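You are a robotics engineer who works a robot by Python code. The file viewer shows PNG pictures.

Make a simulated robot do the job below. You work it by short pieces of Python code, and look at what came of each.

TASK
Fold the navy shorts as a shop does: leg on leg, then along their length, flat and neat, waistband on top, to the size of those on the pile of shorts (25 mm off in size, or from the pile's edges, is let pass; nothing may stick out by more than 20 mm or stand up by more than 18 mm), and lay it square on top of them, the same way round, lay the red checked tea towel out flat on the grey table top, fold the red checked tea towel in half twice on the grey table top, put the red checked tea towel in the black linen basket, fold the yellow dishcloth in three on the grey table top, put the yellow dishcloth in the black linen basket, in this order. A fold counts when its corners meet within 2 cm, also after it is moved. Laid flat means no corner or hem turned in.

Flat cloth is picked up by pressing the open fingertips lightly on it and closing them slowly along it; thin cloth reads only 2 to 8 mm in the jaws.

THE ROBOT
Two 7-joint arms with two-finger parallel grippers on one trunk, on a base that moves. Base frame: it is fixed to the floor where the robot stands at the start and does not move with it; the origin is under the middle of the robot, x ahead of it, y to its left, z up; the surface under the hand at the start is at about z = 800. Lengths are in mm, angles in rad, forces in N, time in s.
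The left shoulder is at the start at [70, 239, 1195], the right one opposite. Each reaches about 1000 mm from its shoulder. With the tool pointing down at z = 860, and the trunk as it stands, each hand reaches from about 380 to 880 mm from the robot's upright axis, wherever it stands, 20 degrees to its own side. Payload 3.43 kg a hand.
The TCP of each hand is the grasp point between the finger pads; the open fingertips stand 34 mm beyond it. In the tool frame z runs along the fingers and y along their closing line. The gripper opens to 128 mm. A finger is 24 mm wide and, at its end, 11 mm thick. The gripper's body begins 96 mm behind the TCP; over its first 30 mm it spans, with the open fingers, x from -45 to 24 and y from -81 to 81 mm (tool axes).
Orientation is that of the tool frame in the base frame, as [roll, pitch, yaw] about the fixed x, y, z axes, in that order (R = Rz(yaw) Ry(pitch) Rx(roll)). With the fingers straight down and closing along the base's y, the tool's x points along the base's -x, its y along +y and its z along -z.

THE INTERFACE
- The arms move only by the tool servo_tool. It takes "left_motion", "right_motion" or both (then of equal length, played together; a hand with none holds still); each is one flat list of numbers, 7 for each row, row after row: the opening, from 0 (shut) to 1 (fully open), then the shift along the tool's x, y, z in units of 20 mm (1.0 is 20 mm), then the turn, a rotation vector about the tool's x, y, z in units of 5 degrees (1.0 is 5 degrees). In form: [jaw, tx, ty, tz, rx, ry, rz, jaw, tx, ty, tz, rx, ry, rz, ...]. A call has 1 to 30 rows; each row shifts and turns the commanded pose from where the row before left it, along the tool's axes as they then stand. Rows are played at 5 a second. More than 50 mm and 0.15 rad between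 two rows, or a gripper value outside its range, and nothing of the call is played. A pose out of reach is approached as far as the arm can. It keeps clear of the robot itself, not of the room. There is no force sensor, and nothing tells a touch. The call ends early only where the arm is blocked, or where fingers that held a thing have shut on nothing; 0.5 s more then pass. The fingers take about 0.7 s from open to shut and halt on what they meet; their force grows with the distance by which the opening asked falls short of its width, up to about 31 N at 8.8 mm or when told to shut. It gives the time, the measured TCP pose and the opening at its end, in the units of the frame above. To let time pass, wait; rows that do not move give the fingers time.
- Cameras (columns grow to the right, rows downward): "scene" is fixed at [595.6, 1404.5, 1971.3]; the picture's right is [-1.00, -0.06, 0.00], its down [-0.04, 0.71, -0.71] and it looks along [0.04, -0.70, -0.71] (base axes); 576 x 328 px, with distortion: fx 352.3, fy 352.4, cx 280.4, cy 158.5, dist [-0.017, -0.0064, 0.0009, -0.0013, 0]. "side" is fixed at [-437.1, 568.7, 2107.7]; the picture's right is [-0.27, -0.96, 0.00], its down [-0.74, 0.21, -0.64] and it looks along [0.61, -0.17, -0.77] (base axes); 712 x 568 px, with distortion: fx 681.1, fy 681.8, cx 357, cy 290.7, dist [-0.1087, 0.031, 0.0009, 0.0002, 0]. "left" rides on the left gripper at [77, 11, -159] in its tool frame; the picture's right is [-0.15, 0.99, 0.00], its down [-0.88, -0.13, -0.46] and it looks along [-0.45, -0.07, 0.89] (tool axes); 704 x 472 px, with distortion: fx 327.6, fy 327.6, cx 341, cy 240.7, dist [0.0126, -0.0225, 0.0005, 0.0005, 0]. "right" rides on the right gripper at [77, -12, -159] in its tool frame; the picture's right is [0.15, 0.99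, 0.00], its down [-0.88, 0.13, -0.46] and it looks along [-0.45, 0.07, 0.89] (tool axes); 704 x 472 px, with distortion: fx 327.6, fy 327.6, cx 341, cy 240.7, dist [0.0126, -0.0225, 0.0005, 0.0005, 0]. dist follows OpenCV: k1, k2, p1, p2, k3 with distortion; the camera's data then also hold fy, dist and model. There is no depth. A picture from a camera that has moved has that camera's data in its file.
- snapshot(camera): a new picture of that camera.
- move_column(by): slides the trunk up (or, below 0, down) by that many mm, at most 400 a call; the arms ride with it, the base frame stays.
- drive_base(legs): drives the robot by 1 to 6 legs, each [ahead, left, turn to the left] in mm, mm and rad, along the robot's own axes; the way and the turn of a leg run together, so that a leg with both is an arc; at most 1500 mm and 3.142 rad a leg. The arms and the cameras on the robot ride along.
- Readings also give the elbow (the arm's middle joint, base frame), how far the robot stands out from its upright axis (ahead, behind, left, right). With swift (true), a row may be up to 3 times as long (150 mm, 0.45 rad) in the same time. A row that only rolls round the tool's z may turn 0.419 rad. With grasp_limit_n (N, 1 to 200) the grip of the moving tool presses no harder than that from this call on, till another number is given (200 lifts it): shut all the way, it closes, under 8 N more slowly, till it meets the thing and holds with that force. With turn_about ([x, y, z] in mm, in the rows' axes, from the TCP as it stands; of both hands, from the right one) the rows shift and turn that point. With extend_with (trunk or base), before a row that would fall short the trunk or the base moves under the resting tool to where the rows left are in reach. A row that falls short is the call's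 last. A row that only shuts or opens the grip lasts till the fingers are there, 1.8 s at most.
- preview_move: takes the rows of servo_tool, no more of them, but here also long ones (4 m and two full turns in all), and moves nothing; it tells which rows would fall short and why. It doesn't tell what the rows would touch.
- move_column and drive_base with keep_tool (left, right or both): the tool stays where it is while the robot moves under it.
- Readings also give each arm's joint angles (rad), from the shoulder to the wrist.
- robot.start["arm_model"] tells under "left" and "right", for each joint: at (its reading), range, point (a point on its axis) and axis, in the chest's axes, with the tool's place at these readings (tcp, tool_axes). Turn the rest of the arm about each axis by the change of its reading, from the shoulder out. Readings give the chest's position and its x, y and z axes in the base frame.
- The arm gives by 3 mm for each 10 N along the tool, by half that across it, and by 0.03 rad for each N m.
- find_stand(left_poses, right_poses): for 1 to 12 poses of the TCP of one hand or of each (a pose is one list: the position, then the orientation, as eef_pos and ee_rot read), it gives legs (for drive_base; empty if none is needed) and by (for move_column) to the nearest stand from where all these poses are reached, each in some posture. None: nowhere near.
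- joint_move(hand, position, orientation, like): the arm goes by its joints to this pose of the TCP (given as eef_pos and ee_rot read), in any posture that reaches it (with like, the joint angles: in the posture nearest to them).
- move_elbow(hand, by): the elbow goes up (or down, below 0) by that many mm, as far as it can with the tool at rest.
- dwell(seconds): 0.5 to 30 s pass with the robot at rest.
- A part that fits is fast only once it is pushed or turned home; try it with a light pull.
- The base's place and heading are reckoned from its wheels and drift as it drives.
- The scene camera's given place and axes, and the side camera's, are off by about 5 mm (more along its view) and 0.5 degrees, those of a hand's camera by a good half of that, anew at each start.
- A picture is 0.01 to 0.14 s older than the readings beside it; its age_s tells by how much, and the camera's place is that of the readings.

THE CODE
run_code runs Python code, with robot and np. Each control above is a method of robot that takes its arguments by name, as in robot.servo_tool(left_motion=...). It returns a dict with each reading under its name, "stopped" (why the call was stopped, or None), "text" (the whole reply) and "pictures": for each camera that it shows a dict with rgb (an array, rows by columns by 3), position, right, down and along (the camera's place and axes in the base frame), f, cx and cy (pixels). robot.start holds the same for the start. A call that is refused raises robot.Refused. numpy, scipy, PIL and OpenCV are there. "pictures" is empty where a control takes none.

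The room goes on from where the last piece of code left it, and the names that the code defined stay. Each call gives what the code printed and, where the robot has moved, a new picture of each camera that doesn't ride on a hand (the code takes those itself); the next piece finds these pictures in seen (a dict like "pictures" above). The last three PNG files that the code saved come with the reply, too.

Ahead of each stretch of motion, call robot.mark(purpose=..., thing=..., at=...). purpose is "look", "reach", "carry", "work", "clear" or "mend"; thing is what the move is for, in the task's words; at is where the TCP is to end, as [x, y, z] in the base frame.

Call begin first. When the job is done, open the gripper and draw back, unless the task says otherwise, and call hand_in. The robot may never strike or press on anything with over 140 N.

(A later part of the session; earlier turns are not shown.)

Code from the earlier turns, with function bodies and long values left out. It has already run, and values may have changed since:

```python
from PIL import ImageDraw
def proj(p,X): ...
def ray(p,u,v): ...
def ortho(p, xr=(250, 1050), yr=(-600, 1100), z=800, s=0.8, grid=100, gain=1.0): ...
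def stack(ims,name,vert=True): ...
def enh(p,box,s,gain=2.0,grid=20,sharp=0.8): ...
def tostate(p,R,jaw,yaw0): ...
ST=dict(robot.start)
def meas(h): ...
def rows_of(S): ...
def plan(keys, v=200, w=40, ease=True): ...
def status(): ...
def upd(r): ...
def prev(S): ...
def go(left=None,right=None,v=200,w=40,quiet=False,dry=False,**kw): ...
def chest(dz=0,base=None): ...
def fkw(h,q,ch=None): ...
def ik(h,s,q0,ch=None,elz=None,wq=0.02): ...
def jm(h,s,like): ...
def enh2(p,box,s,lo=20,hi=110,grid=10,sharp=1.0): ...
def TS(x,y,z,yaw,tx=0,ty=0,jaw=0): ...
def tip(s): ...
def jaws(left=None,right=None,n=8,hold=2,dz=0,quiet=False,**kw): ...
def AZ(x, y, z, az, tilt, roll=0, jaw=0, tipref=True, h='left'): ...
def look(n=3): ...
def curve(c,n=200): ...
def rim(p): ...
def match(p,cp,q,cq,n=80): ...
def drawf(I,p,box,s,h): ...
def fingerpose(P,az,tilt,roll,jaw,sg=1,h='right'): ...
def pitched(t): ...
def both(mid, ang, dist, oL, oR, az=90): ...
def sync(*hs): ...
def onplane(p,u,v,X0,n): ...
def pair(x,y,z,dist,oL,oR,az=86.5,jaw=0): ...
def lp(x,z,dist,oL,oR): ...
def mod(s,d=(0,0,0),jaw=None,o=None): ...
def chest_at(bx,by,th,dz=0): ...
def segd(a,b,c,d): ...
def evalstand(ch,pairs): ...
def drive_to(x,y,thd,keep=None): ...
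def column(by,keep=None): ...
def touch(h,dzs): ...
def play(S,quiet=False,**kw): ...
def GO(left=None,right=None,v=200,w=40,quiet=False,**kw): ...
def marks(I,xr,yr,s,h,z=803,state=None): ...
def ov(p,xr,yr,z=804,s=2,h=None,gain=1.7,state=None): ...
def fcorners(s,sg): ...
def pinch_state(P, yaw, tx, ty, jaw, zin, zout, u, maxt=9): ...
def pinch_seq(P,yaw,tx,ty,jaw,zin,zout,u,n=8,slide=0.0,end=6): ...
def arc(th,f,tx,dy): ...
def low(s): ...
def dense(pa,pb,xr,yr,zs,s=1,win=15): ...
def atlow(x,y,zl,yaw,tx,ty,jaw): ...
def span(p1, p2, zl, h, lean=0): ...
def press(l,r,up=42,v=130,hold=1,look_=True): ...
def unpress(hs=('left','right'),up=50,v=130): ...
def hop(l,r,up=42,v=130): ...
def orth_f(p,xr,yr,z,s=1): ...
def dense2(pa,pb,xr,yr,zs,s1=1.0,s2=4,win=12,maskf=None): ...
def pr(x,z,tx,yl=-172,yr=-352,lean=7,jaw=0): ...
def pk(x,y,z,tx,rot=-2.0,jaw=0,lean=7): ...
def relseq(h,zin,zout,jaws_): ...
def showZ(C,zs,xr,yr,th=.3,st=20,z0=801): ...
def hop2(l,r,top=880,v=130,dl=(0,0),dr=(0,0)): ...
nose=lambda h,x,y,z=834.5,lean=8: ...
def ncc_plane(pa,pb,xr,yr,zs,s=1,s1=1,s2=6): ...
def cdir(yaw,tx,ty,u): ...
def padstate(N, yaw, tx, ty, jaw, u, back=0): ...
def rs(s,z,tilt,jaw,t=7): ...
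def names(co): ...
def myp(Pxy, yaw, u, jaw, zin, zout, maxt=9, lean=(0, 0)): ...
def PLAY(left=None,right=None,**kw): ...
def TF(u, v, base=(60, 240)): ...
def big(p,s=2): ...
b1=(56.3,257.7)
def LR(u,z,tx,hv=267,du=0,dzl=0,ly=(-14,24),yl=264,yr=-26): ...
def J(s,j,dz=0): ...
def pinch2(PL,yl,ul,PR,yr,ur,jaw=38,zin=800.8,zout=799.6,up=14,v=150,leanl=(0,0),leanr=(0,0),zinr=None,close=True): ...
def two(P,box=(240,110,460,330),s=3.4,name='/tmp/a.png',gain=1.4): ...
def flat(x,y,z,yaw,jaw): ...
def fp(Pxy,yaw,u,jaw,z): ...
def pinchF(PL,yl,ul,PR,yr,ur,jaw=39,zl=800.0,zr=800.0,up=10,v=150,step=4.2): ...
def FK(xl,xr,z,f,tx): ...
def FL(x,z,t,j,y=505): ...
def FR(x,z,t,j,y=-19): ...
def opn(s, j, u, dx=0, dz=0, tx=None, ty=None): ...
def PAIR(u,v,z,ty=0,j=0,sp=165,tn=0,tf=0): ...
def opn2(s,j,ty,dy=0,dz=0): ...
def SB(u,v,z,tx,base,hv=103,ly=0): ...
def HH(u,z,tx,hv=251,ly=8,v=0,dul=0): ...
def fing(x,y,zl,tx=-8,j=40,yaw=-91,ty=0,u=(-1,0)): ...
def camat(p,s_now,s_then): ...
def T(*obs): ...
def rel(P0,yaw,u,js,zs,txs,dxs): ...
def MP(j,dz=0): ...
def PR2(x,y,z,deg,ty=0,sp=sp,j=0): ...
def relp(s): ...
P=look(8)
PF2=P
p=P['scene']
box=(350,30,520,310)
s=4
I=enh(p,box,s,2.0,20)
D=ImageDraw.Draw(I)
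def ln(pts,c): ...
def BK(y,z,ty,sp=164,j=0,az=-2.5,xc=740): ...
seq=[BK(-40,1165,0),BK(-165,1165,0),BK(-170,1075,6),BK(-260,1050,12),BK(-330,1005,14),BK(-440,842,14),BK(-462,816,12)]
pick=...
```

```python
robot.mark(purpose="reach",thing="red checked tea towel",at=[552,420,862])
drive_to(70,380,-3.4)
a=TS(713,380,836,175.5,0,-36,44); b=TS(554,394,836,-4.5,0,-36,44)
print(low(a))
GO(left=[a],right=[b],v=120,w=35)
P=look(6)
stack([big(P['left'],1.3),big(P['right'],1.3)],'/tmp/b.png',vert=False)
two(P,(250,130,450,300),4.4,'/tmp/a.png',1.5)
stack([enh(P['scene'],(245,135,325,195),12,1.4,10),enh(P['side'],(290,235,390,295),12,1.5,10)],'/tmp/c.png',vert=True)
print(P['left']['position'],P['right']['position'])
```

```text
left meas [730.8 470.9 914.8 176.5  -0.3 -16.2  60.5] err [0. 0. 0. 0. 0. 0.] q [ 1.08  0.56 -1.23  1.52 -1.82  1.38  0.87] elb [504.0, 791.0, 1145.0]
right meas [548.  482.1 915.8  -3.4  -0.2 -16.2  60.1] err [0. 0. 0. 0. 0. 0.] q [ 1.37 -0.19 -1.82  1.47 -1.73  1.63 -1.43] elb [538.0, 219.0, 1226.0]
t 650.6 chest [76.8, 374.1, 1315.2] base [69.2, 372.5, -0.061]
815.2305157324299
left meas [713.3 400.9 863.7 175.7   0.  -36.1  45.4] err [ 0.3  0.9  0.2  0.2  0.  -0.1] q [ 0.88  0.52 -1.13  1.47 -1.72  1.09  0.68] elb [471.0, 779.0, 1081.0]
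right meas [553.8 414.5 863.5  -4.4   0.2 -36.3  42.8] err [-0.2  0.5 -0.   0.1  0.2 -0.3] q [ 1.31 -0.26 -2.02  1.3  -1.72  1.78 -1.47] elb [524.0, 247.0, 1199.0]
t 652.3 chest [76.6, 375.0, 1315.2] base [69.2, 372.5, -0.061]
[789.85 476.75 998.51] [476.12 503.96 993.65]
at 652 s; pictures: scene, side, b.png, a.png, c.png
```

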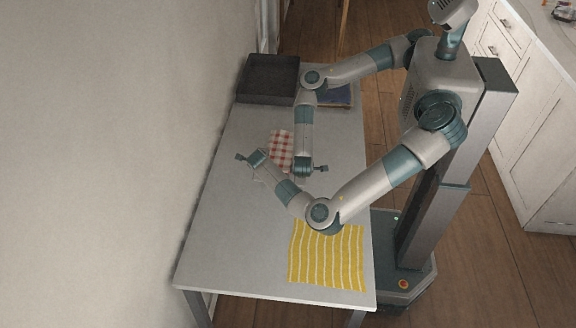

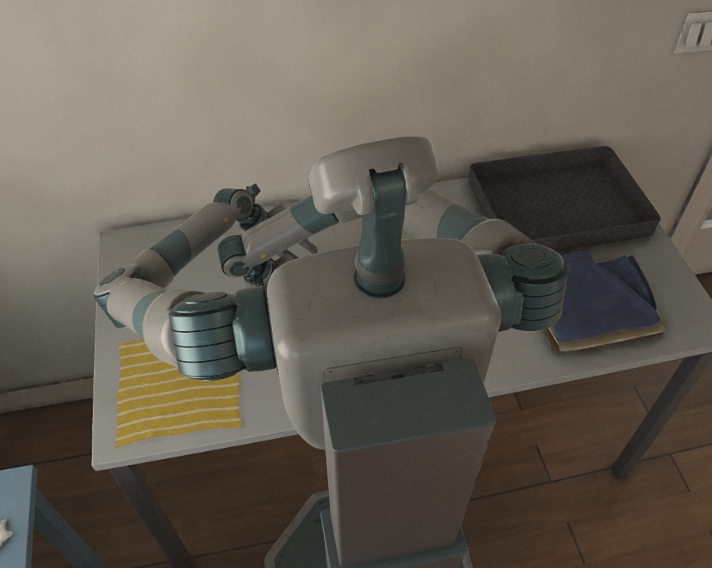

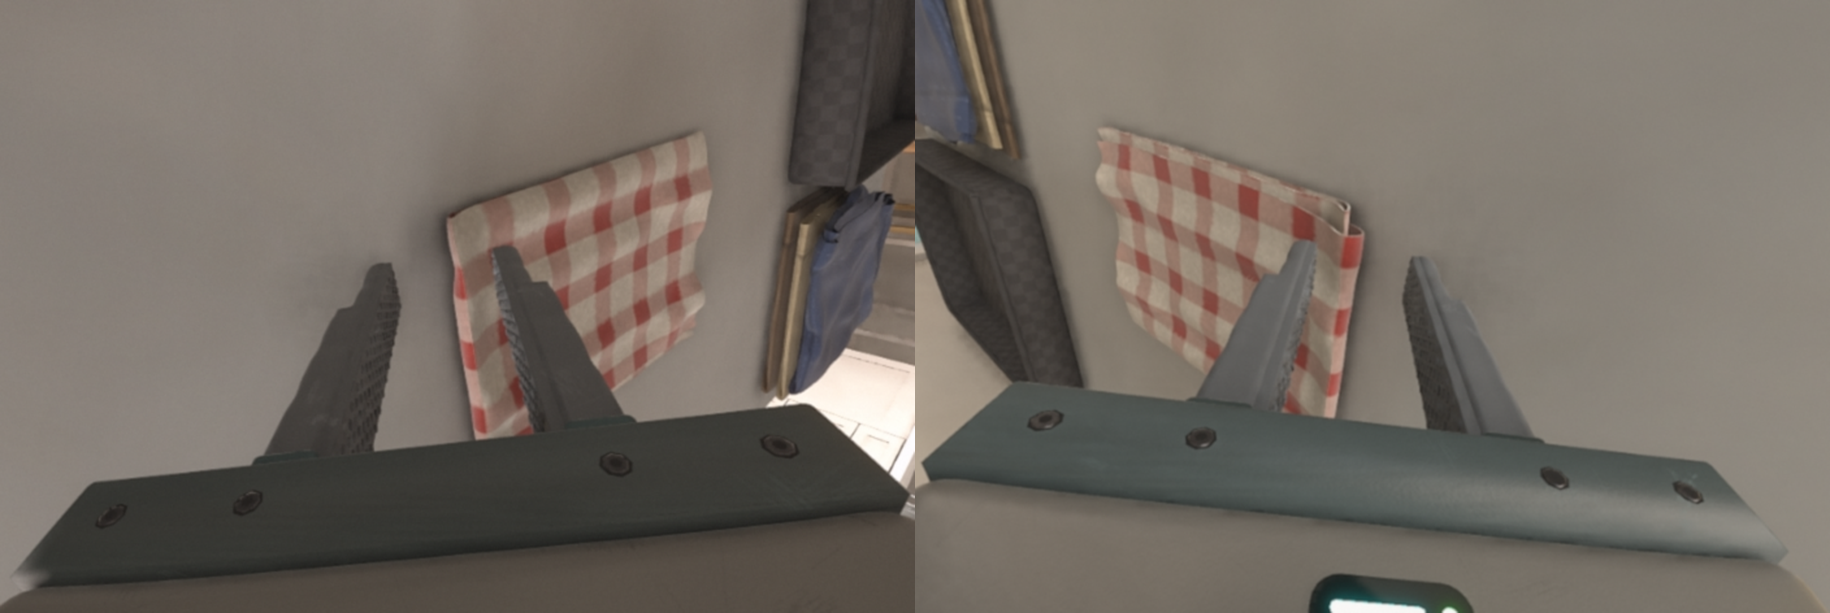

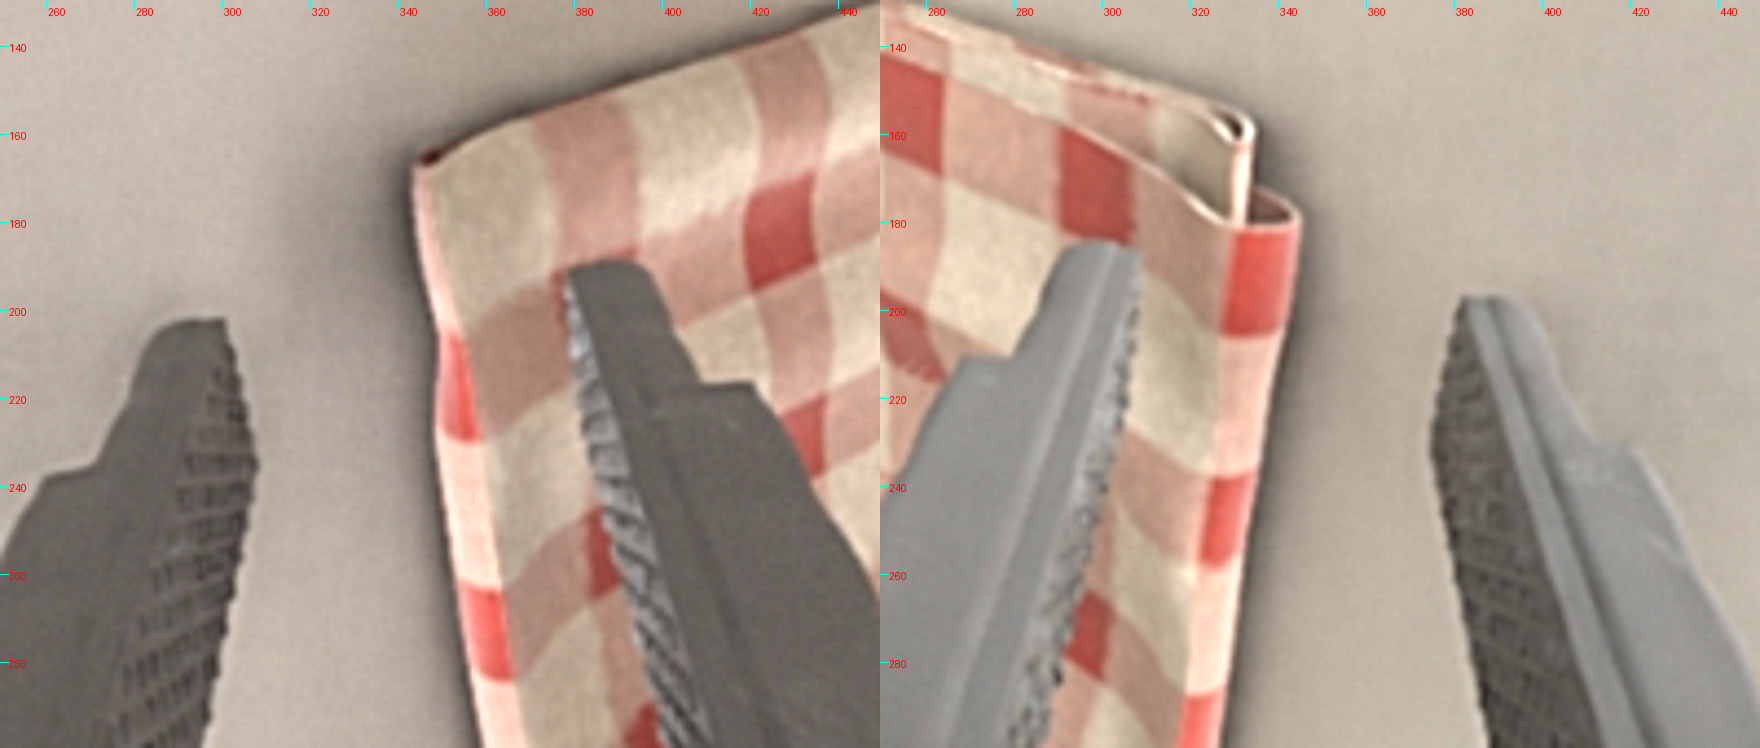

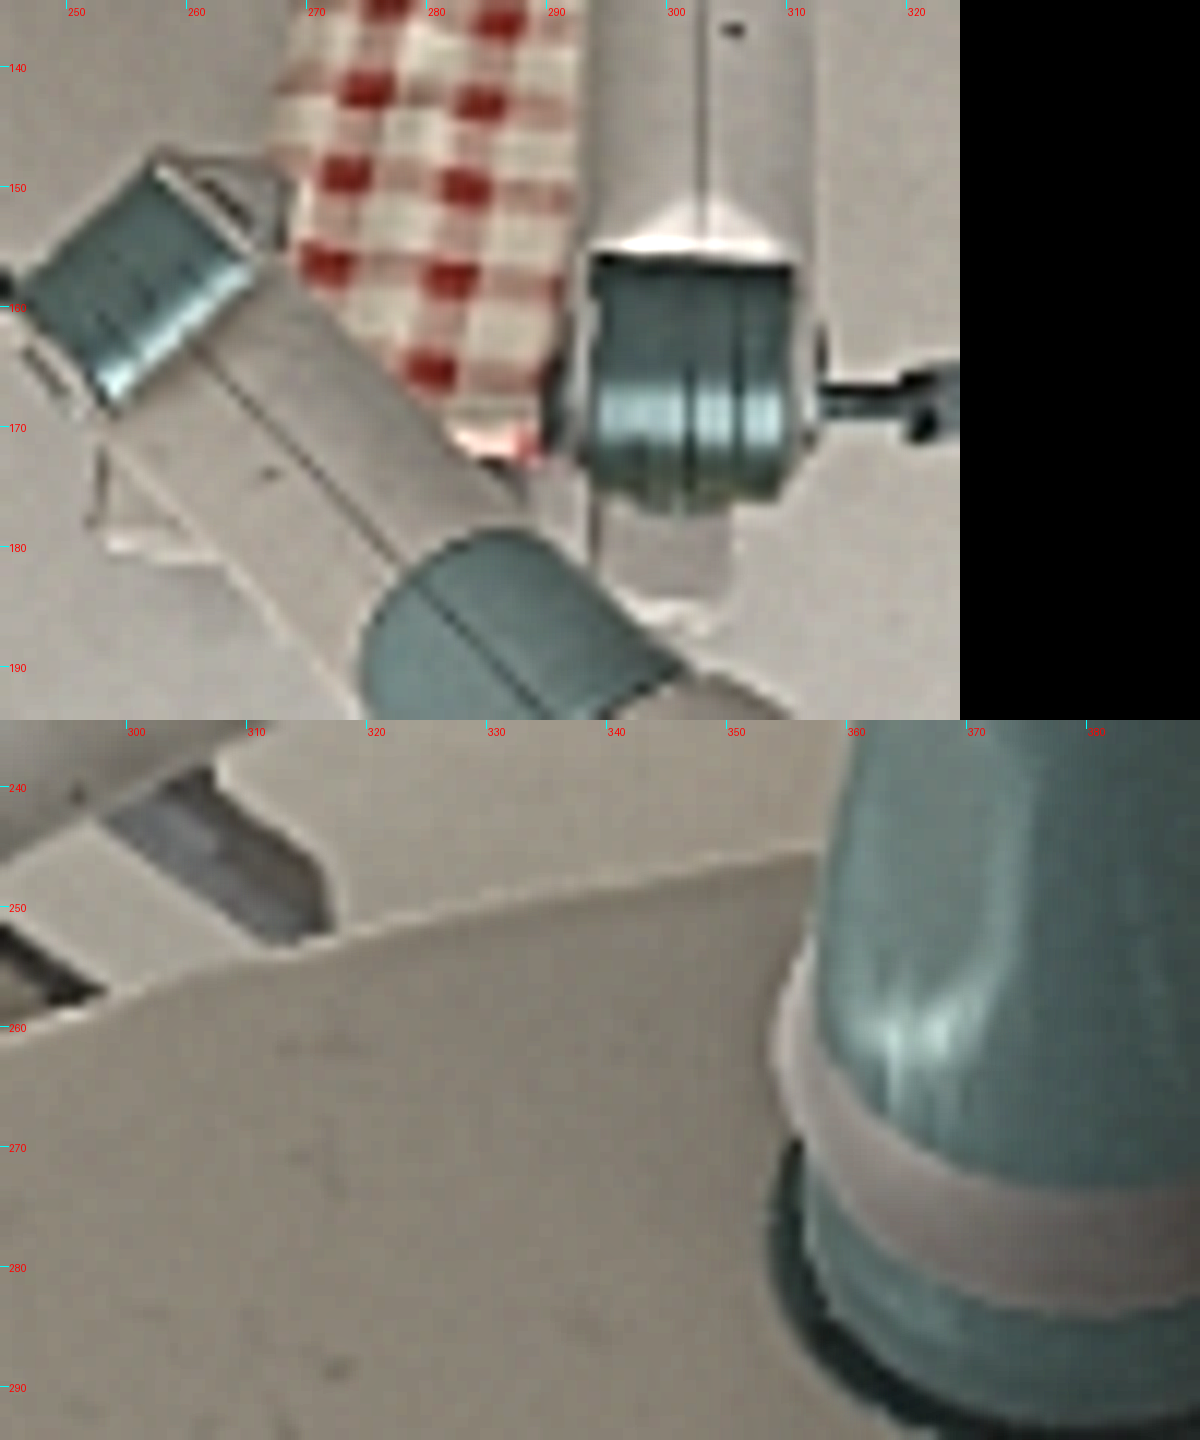

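```python
a,b=PF2['right'],P['right']
for n,o,w in[('flat red corner',(329.5,180),(290.5,158.5)),('red corner2',(348,187),(306,165)),('outer red start',(380,198.5),(329,180.5)),('outer extreme',(388,197),(344,179)),('inner crest',(382,181.5),(332.5,159))]:
    print(n,T((a,*o),(b,*w)))
a,b=PF2['left'],P['left']
enh(a,(280,150,380,230),10,1.5,10).save('/tmp/a.png')
enh(b,(330,140,430,240),8,1.5,10).save('/tmp/b.png')
print('far crest',T((a,300,173),(b,343.5,167)))
```

```text
flat red corner (array([539.6, 324.9, 810.3]), [0.1, 0.1])
red corner2 (array([541.7, 342. , 811.6]), [0.9, 0.9])
outer red start (array([544.2, 371.2, 820.5]), [0.3, 0.3])
outer extreme (array([544.8, 376.2, 809.9]), [0.9, 0.9])
inner crest (array([530.8, 370.3, 816.8]), [0.8, 0.8])
far crest (array([732.3, 355.2, 813.6]), [0.6, 0.6])
at 652 s; pictures: a.png, b.png
```

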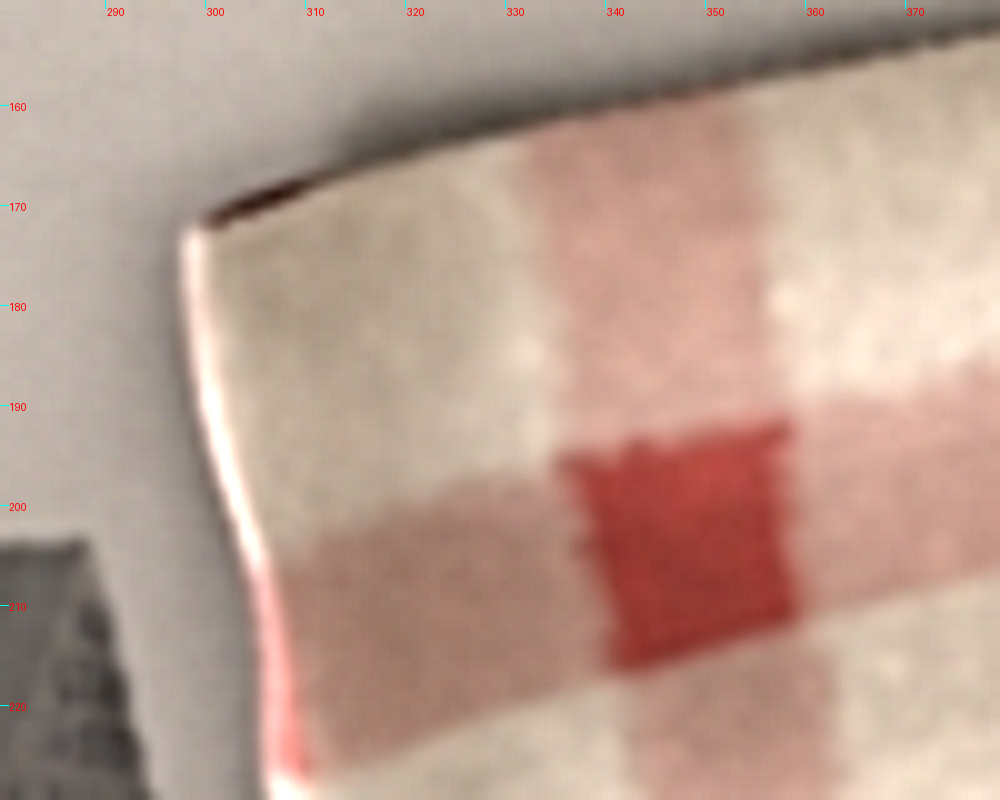

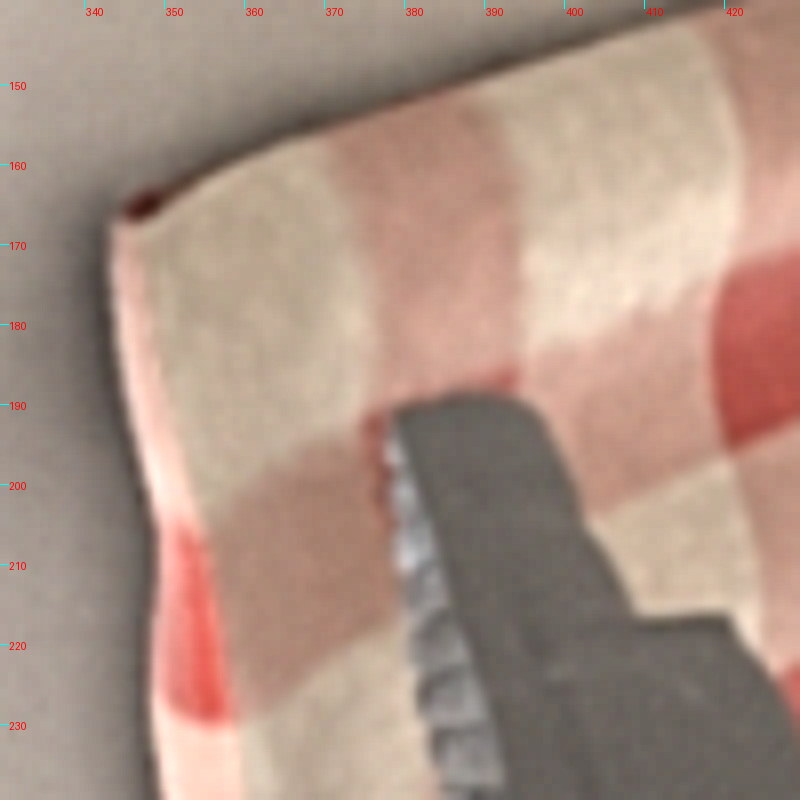

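```python
uy=(-0.105,-1)   # from the outer (lower) pad toward the inner one
def scoop(d,zl,ty=-30,j=40):
    out=[]
    for x,y,yaw,ey in((716,357.3,174,0.9),(548,376,-6,0.5)):
        N=(x-d*0.105,y-d-ey,820); s=padstate(N,yaw,0,ty,max(j,2),uy); s[6]=j; s[2]+=zl-low(s); out.append(s)
    return out
robot.mark(purpose="reach",thing="red checked tea towel",at=[548,365,845])
K=[scoop(-12,806,-32),scoop(-7,801.0,-30)]
GO(left=[k[0] for k in K],right=[k[1] for k in K],v=50,w=30)
K=[scoop(d,801.0) for d in(-2,3,8)]
PLAY(left=[k[0] for k in K],right=[k[1] for k in K])
P=look(3)
two(P,(250,130,450,300),4.4,'/tmp/a.png',1.5)
```

```text
left meas [714.9 364.1 847.5 174.   -0.1 -30.   39.2] err [ 0.3  0.9  0.3  0.  -0.1 -0. ] q [ 0.92  0.42 -1.2   1.41 -1.83  1.13  0.76] elb [491.0, 737.0, 1082.0]
right meas [546.2 383.6 847.4  -5.9  -0.  -30.2  40. ] err [-0.4  1.3  0.2  0.1 -0.  -0.2] q [ 1.31 -0.14 -2.    1.47 -1.77  1.69 -1.39] elb [534.0, 194.0, 1195.0]
t 654.1 chest [76.7, 374.5, 1315.2] base [69.2, 372.5, -0.061]
left meas [713.3 349.  847.2 174.   -0.  -30.   39.2] err [ 0.2  0.8 -0.  -0.  -0.  -0. ] q [ 0.93  0.4  -1.21  1.4  -1.84  1.12  0.78] elb [494.0, 726.0, 1081.0]
right meas [544.7 368.  847.1  -5.9  -0.  -30.3  40. ] err [-0.4  0.7 -0.1  0.1 -0.  -0.3] q [ 1.32 -0.1  -2.01  1.51 -1.77  1.68 -1.38] elb [537.0, 180.0, 1197.0]
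t 655.4 chest [76.7, 374.3, 1315.2] base [69.2, 372.5, -0.061]
at 655 s; pictures: scene, side, a.png
```

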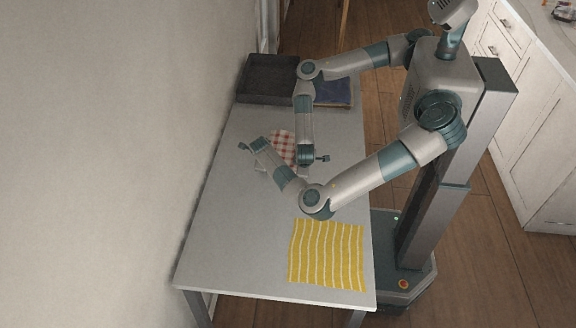

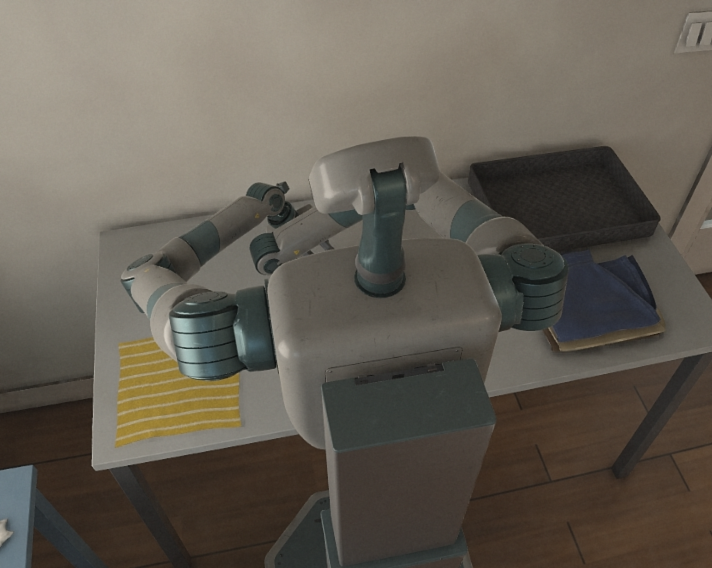

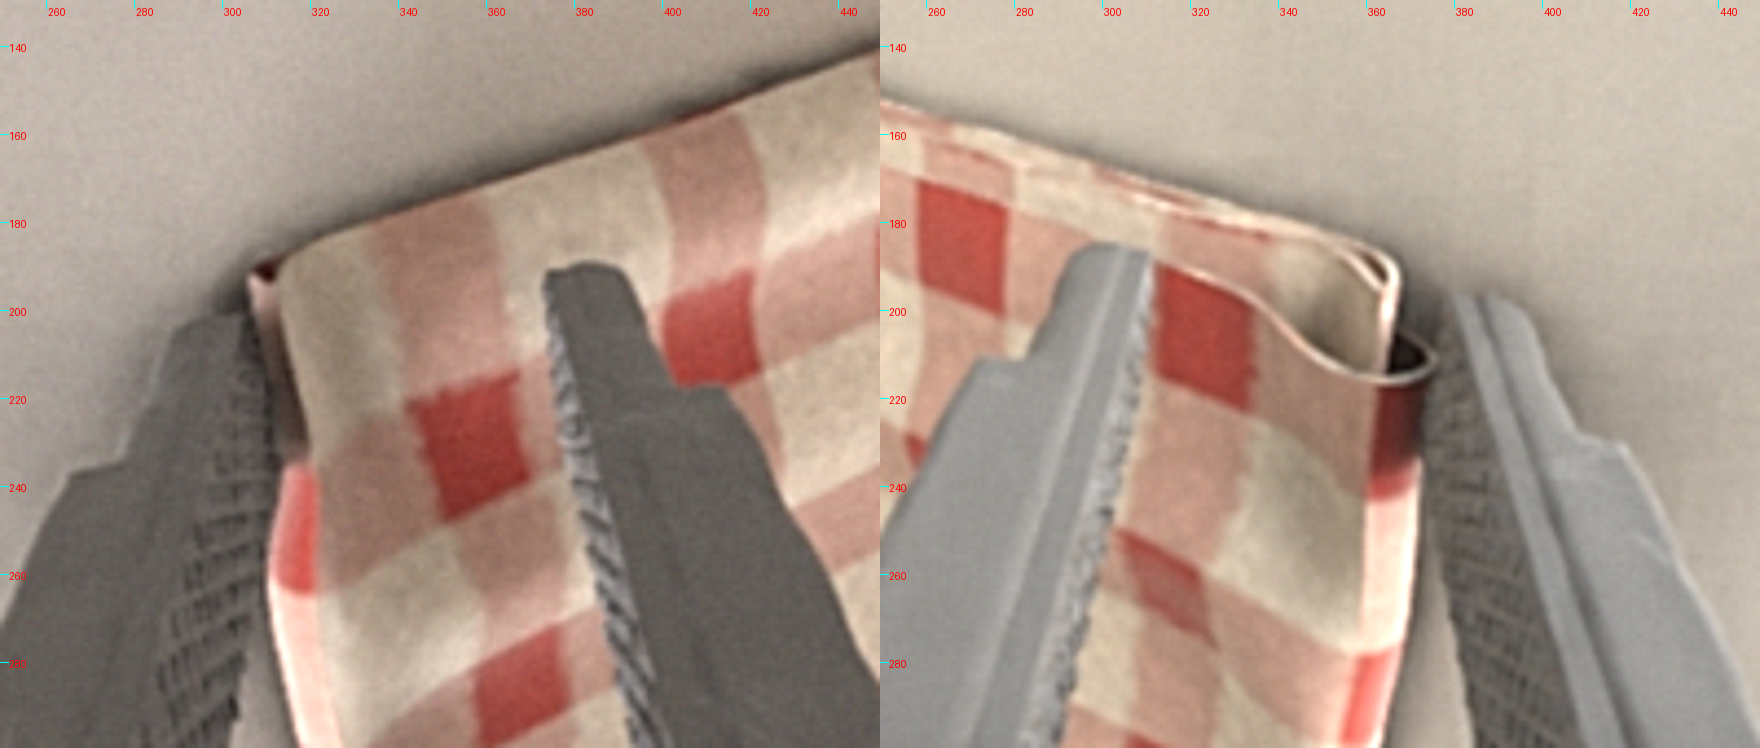

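```python
K=[scoop(d,z) for d,z in((11,803.5),(14,805.5),(17,804.5),(20,802.5))]
PLAY(left=[k[0] for k in K],right=[k[1] for k in K])
P=look(3)
two(P,(250,130,450,300),4.4,'/tmp/a.png',1.5)
a=ortho(P['left'],(470,760),(40,440),805,2.2,20,1.3); b=ortho(P['right'],(470,760),(40,440),805,2.2,20,1.3)
stack([a,b],'/tmp/b.png',vert=False)
```

```text
left meas [712.  336.9 848.5 174.   -0.1 -29.9  39.2] err [ 0.2  0.7 -0.2  0.  -0.1  0.1] q [ 0.93  0.38 -1.21  1.4  -1.85  1.12  0.8 ] elb [497.0, 718.0, 1081.0]
right meas [544.1 356.1 849.   -5.9  -0.  -30.2  40. ] err [ 0.3  0.8  0.3  0.1 -0.  -0.2] q [ 1.33 -0.08 -2.01  1.54 -1.78  1.68 -1.37] elb [539.0, 169.0, 1200.0]
t 656.7 chest [76.8, 373.9, 1315.2] base [69.2, 372.5, -0.061]
at 657 s; pictures: scene, side, a.png, b.png
```

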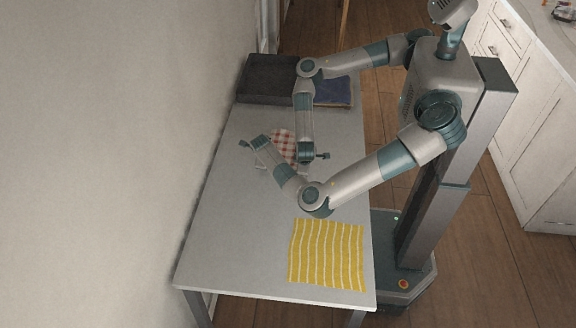

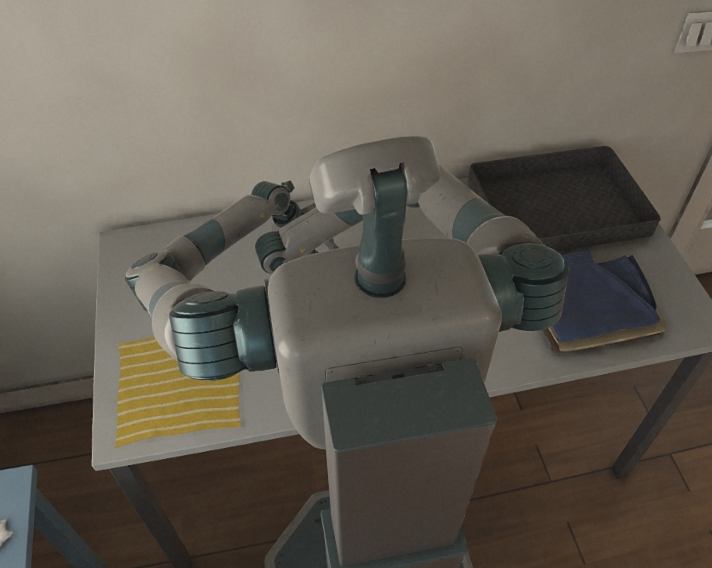

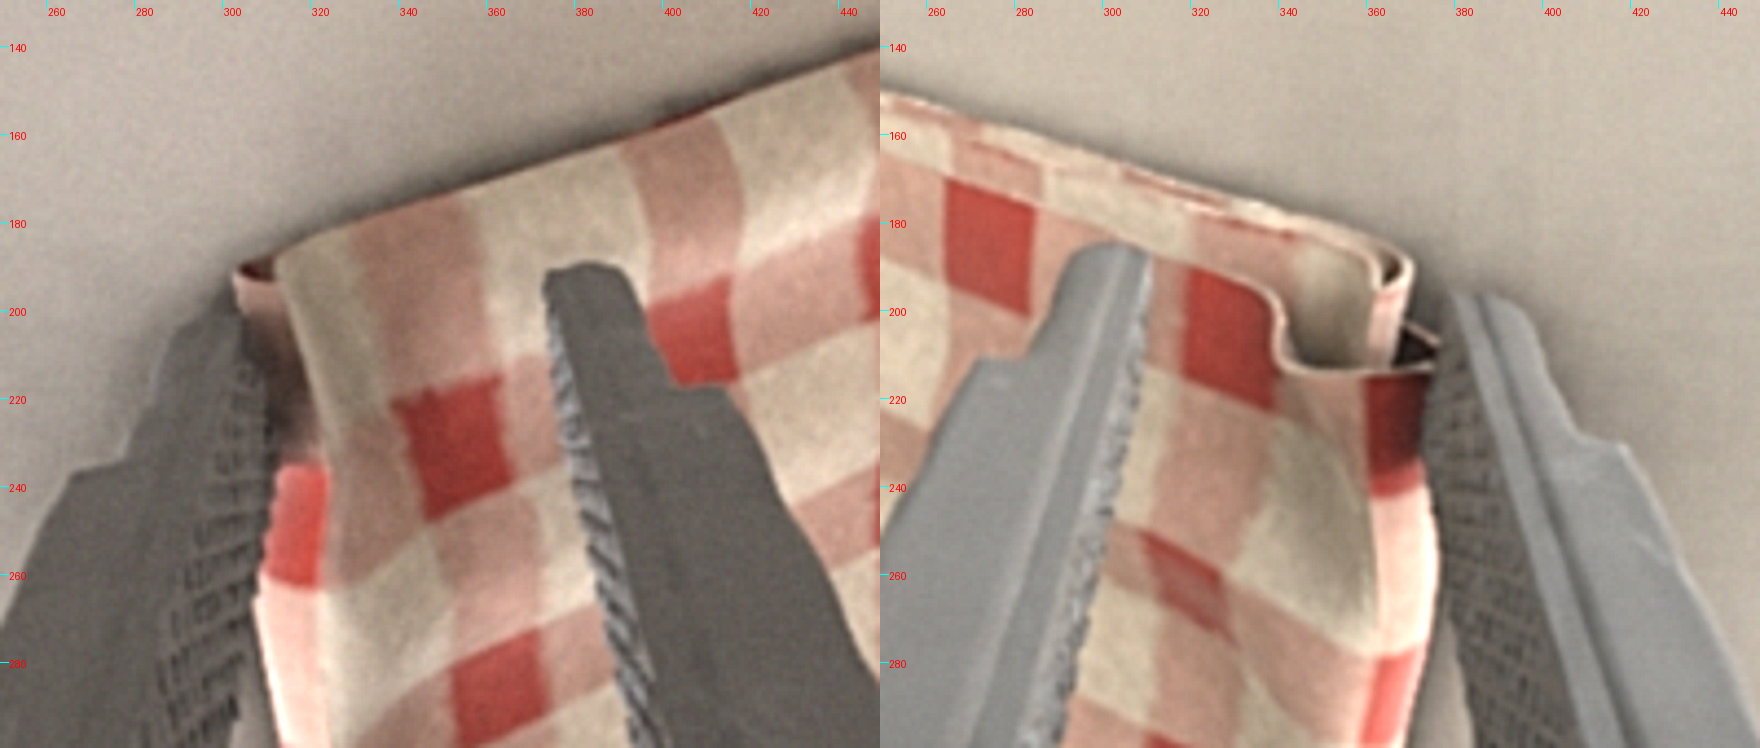

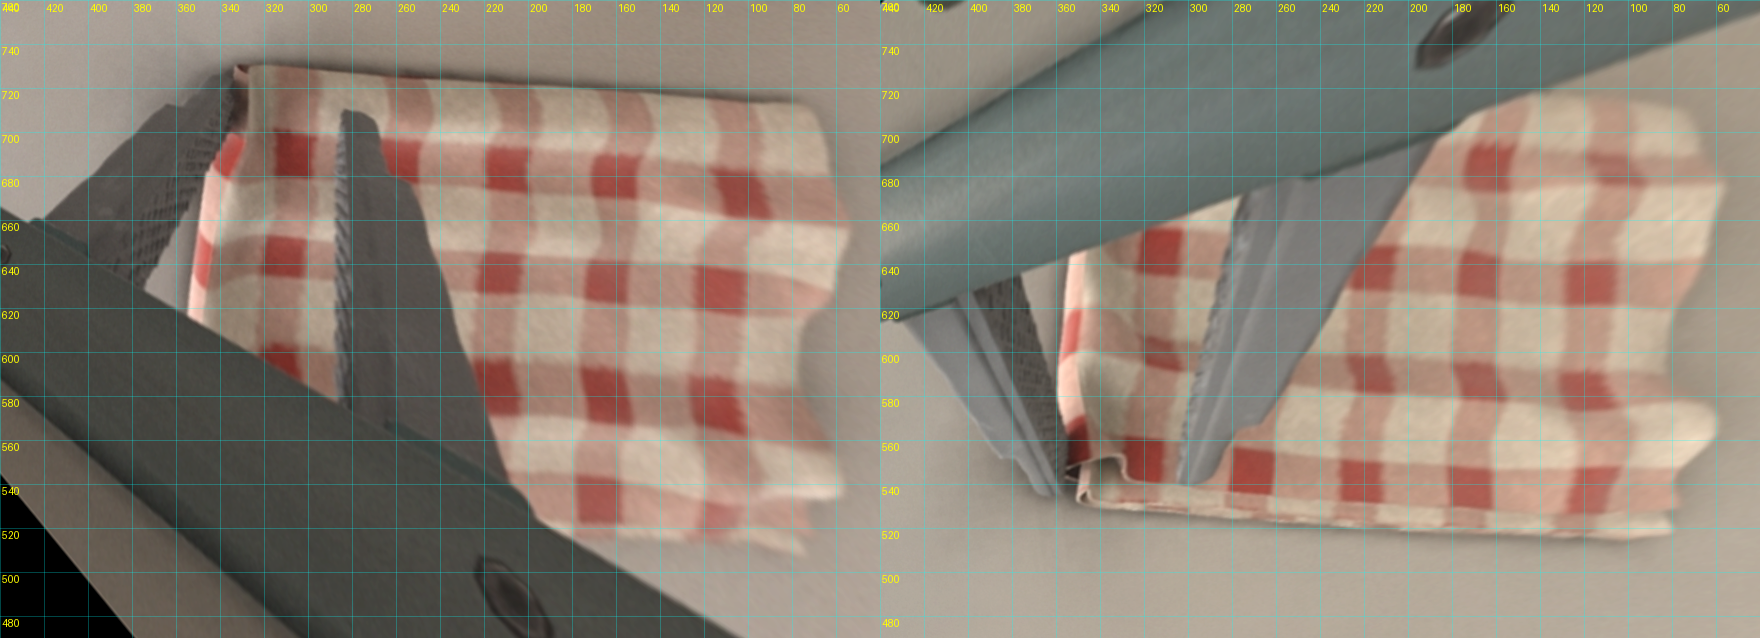

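```python
K=[scoop(d,z,ty) for d,z,ty in((21,806,-33),(22,810,-37),(23,814,-41),(24,816,-44))]
PLAY(left=[k[0] for k in K],right=[k[1] for k in K])
P=look(3)
two(P,(250,130,450,300),4.4,'/tmp/a.png',1.5)
```

```text
left meas [711.3 342.6 863.6 173.8   0.1 -43.9  39.2] err [-0.1  0.9 -0.2 -0.2  0.1  0.1] q [ 0.84  0.44 -1.09  1.42 -1.68  1.    0.6 ] elb [470.0, 746.0, 1059.0]
right meas [542.8 361.  863.7  -6.1   0.1 -43.9  40. ] err [-0.6  0.2 -0.1 -0.1  0.1  0.1] q [ 1.32 -0.22 -2.08  1.38 -1.7   1.85 -1.39] elb [529.0, 226.0, 1198.0]
t 658.1 chest [76.7, 374.5, 1315.2] base [69.2, 372.5, -0.061]
at 658 s; pictures: scene, side, a.png
```

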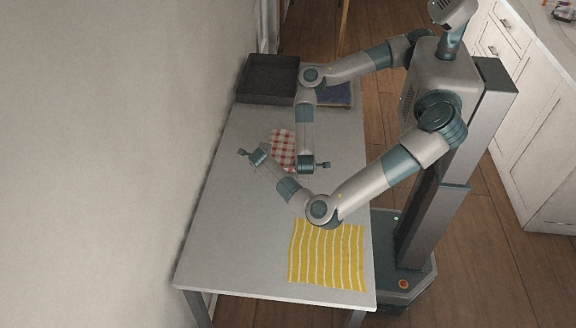

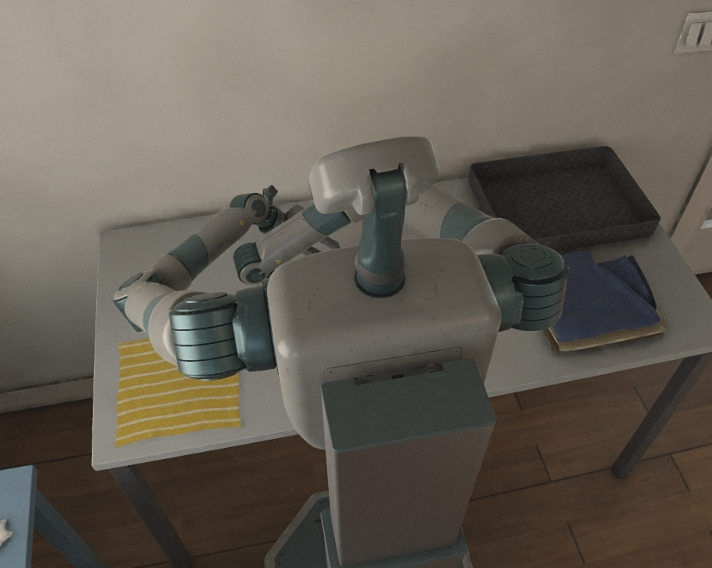

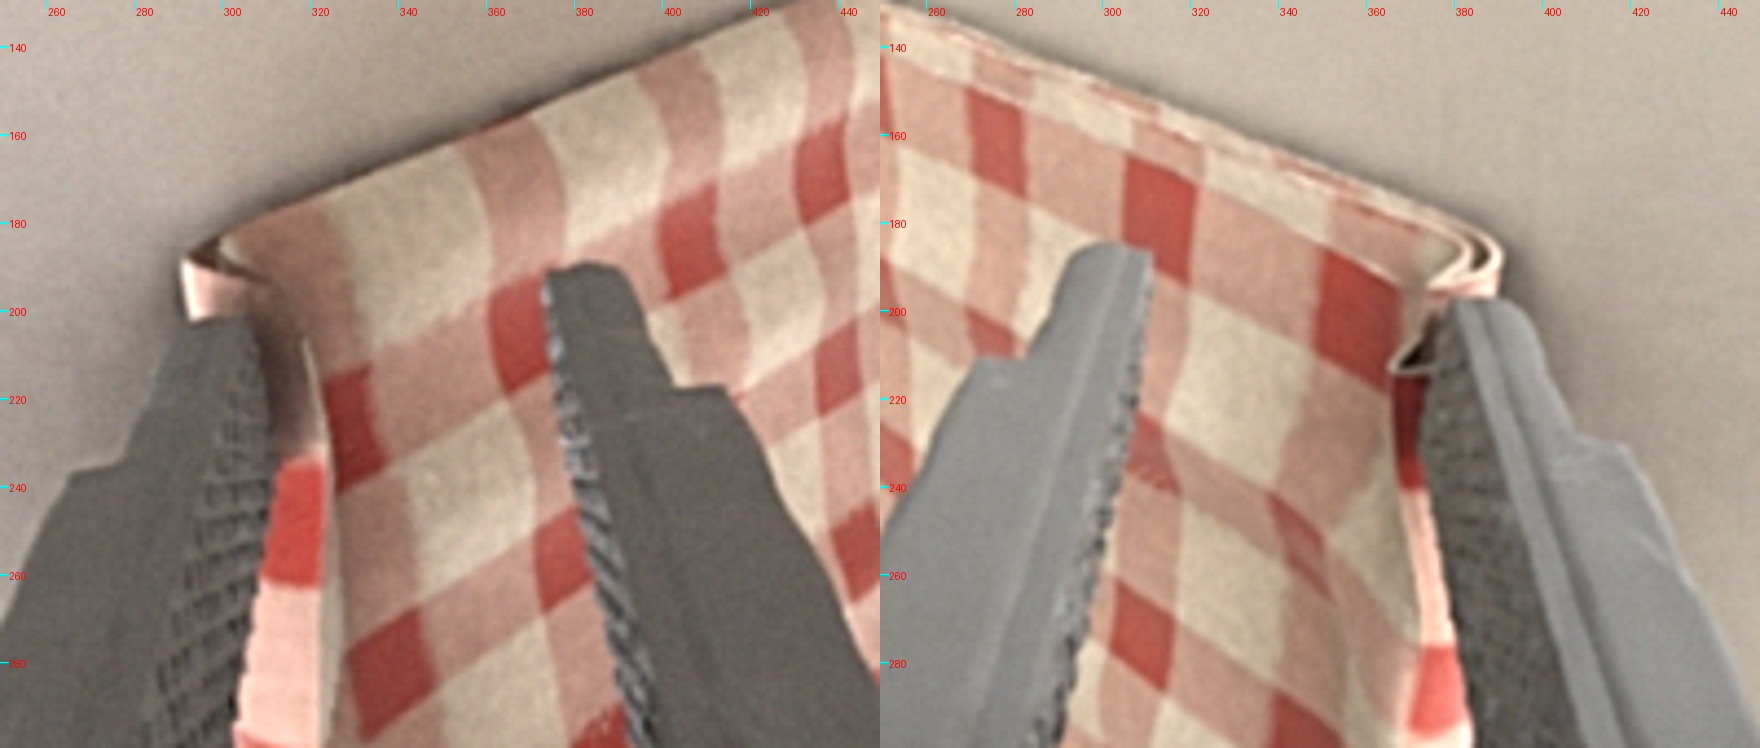

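```python
def sc2(d,ze,ty): return scoop(d,ze-11*np.sin(np.radians(-ty)),ty)
K=[sc2(*k) for k in((20,822,-40),(16,819,-36),(14,815,-33),(14,811,-31))]
PLAY(left=[k[0] for k in K],right=[k[1] for k in K])
P=look(3)
two(P,(250,130,450,300),4.4,'/tmp/a.png',1.5)
```

```text
left meas [712.2 343.6 851.7 173.9   0.1 -31.1  39.2] err [-0.2  0.7 -0.1 -0.1  0.1 -0.1] q [ 0.93  0.4  -1.2   1.42 -1.84  1.12  0.78] elb [494.0, 726.0, 1081.0]
right meas [544.2 362.6 852.6  -6.    0.1 -31.2  40. ] err [-0.2  0.6  0.8  0.   0.1 -0.2] q [ 1.33 -0.1  -2.02  1.53 -1.77  1.69 -1.37] elb [538.0, 178.0, 1202.0]
t 659.5 chest [76.7, 374.1, 1315.2] base [69.2, 372.5, -0.061]
at 659 s; pictures: scene, side, a.png
```

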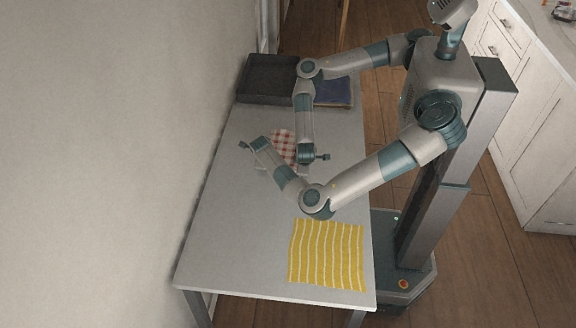

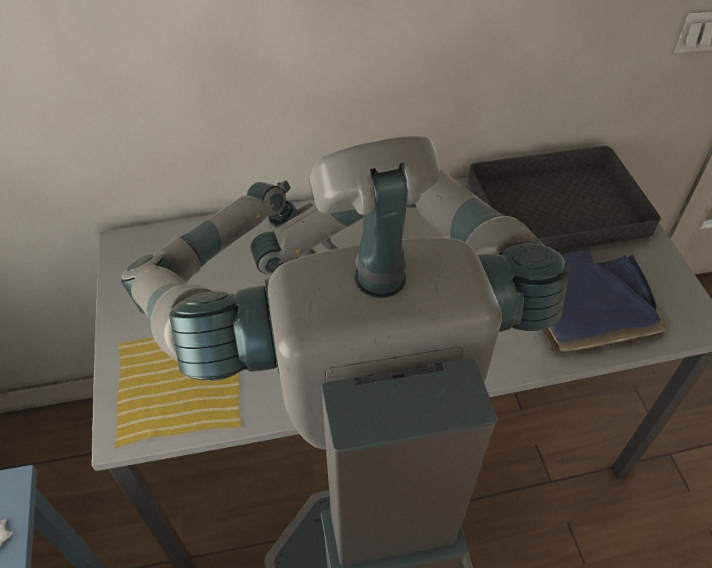

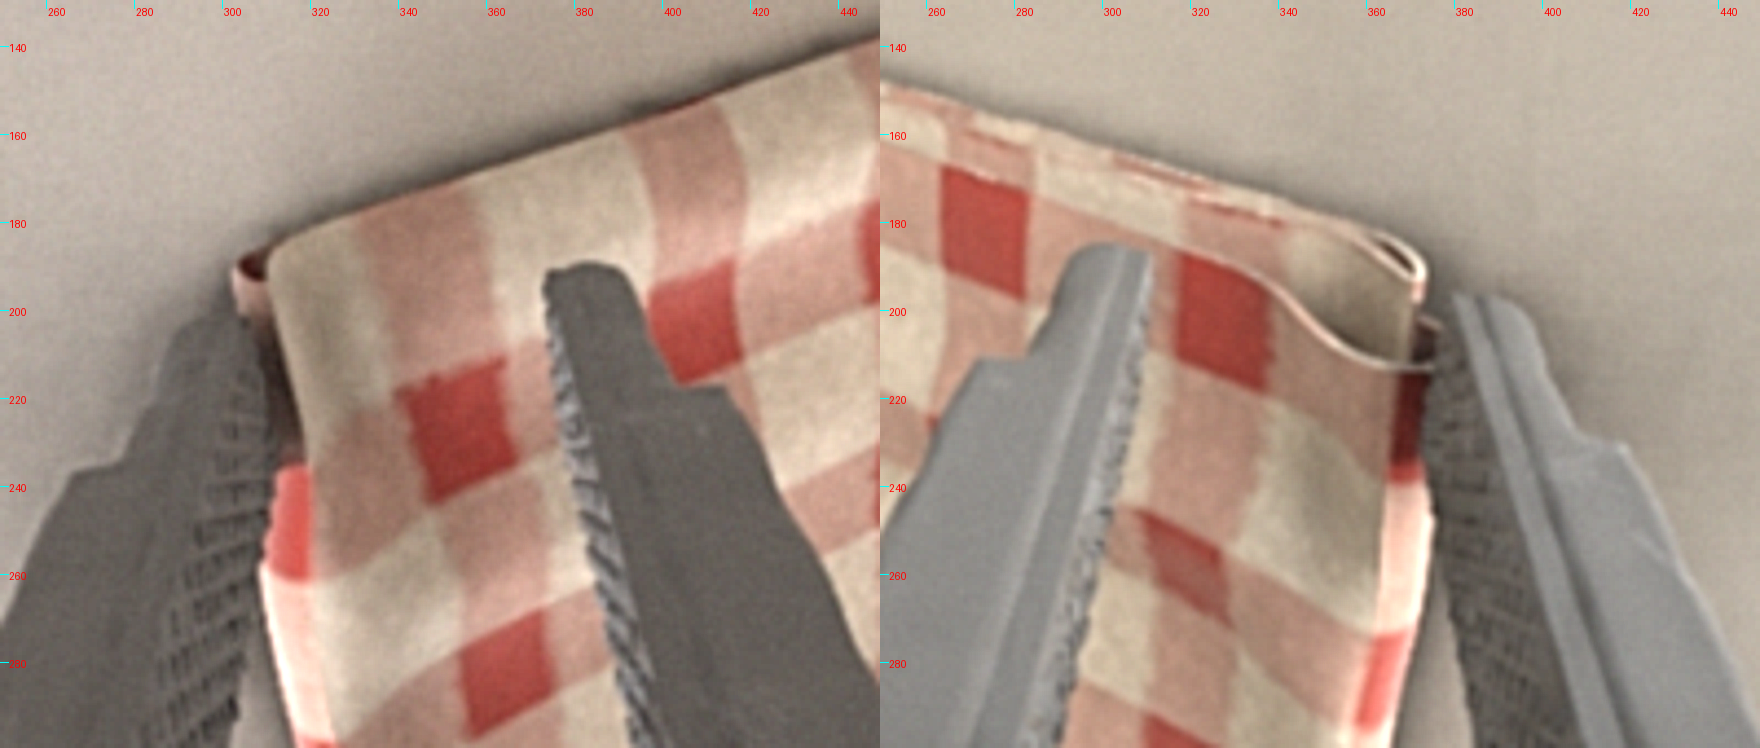

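```python
K=[sc2(*k) for k in((10,813,-30),(4,813,-28),(-1,811,-26),(-1,806,-25),(3,805.4,-25))]
PLAY(left=[k[0] for k in K],right=[k[1] for k in K])
Pold=P; P=look(3)
two(P,(250,130,450,300),4.4,'/tmp/a.png',1.5)
```

```text
left meas [713.1 350.3 846.  174.1   0.  -25.   39.2] err [-0.5  0.6  0.2  0.1  0.  -0. ] q [ 0.96  0.38 -1.25  1.4  -1.89  1.18  0.84] elb [503.0, 717.0, 1090.0]
right meas [545.4 369.6 845.7  -5.8  -0.1 -25.   40. ] err [-0.2  0.8 -0.1  0.2 -0.1 -0. ] q [ 1.32 -0.05 -1.99  1.57 -1.8   1.61 -1.38] elb [539.0, 159.0, 1199.0]
t 661.1 chest [76.7, 374.1, 1315.2] base [69.2, 372.5, -0.061]
at 661 s; pictures: scene, side, a.png
```

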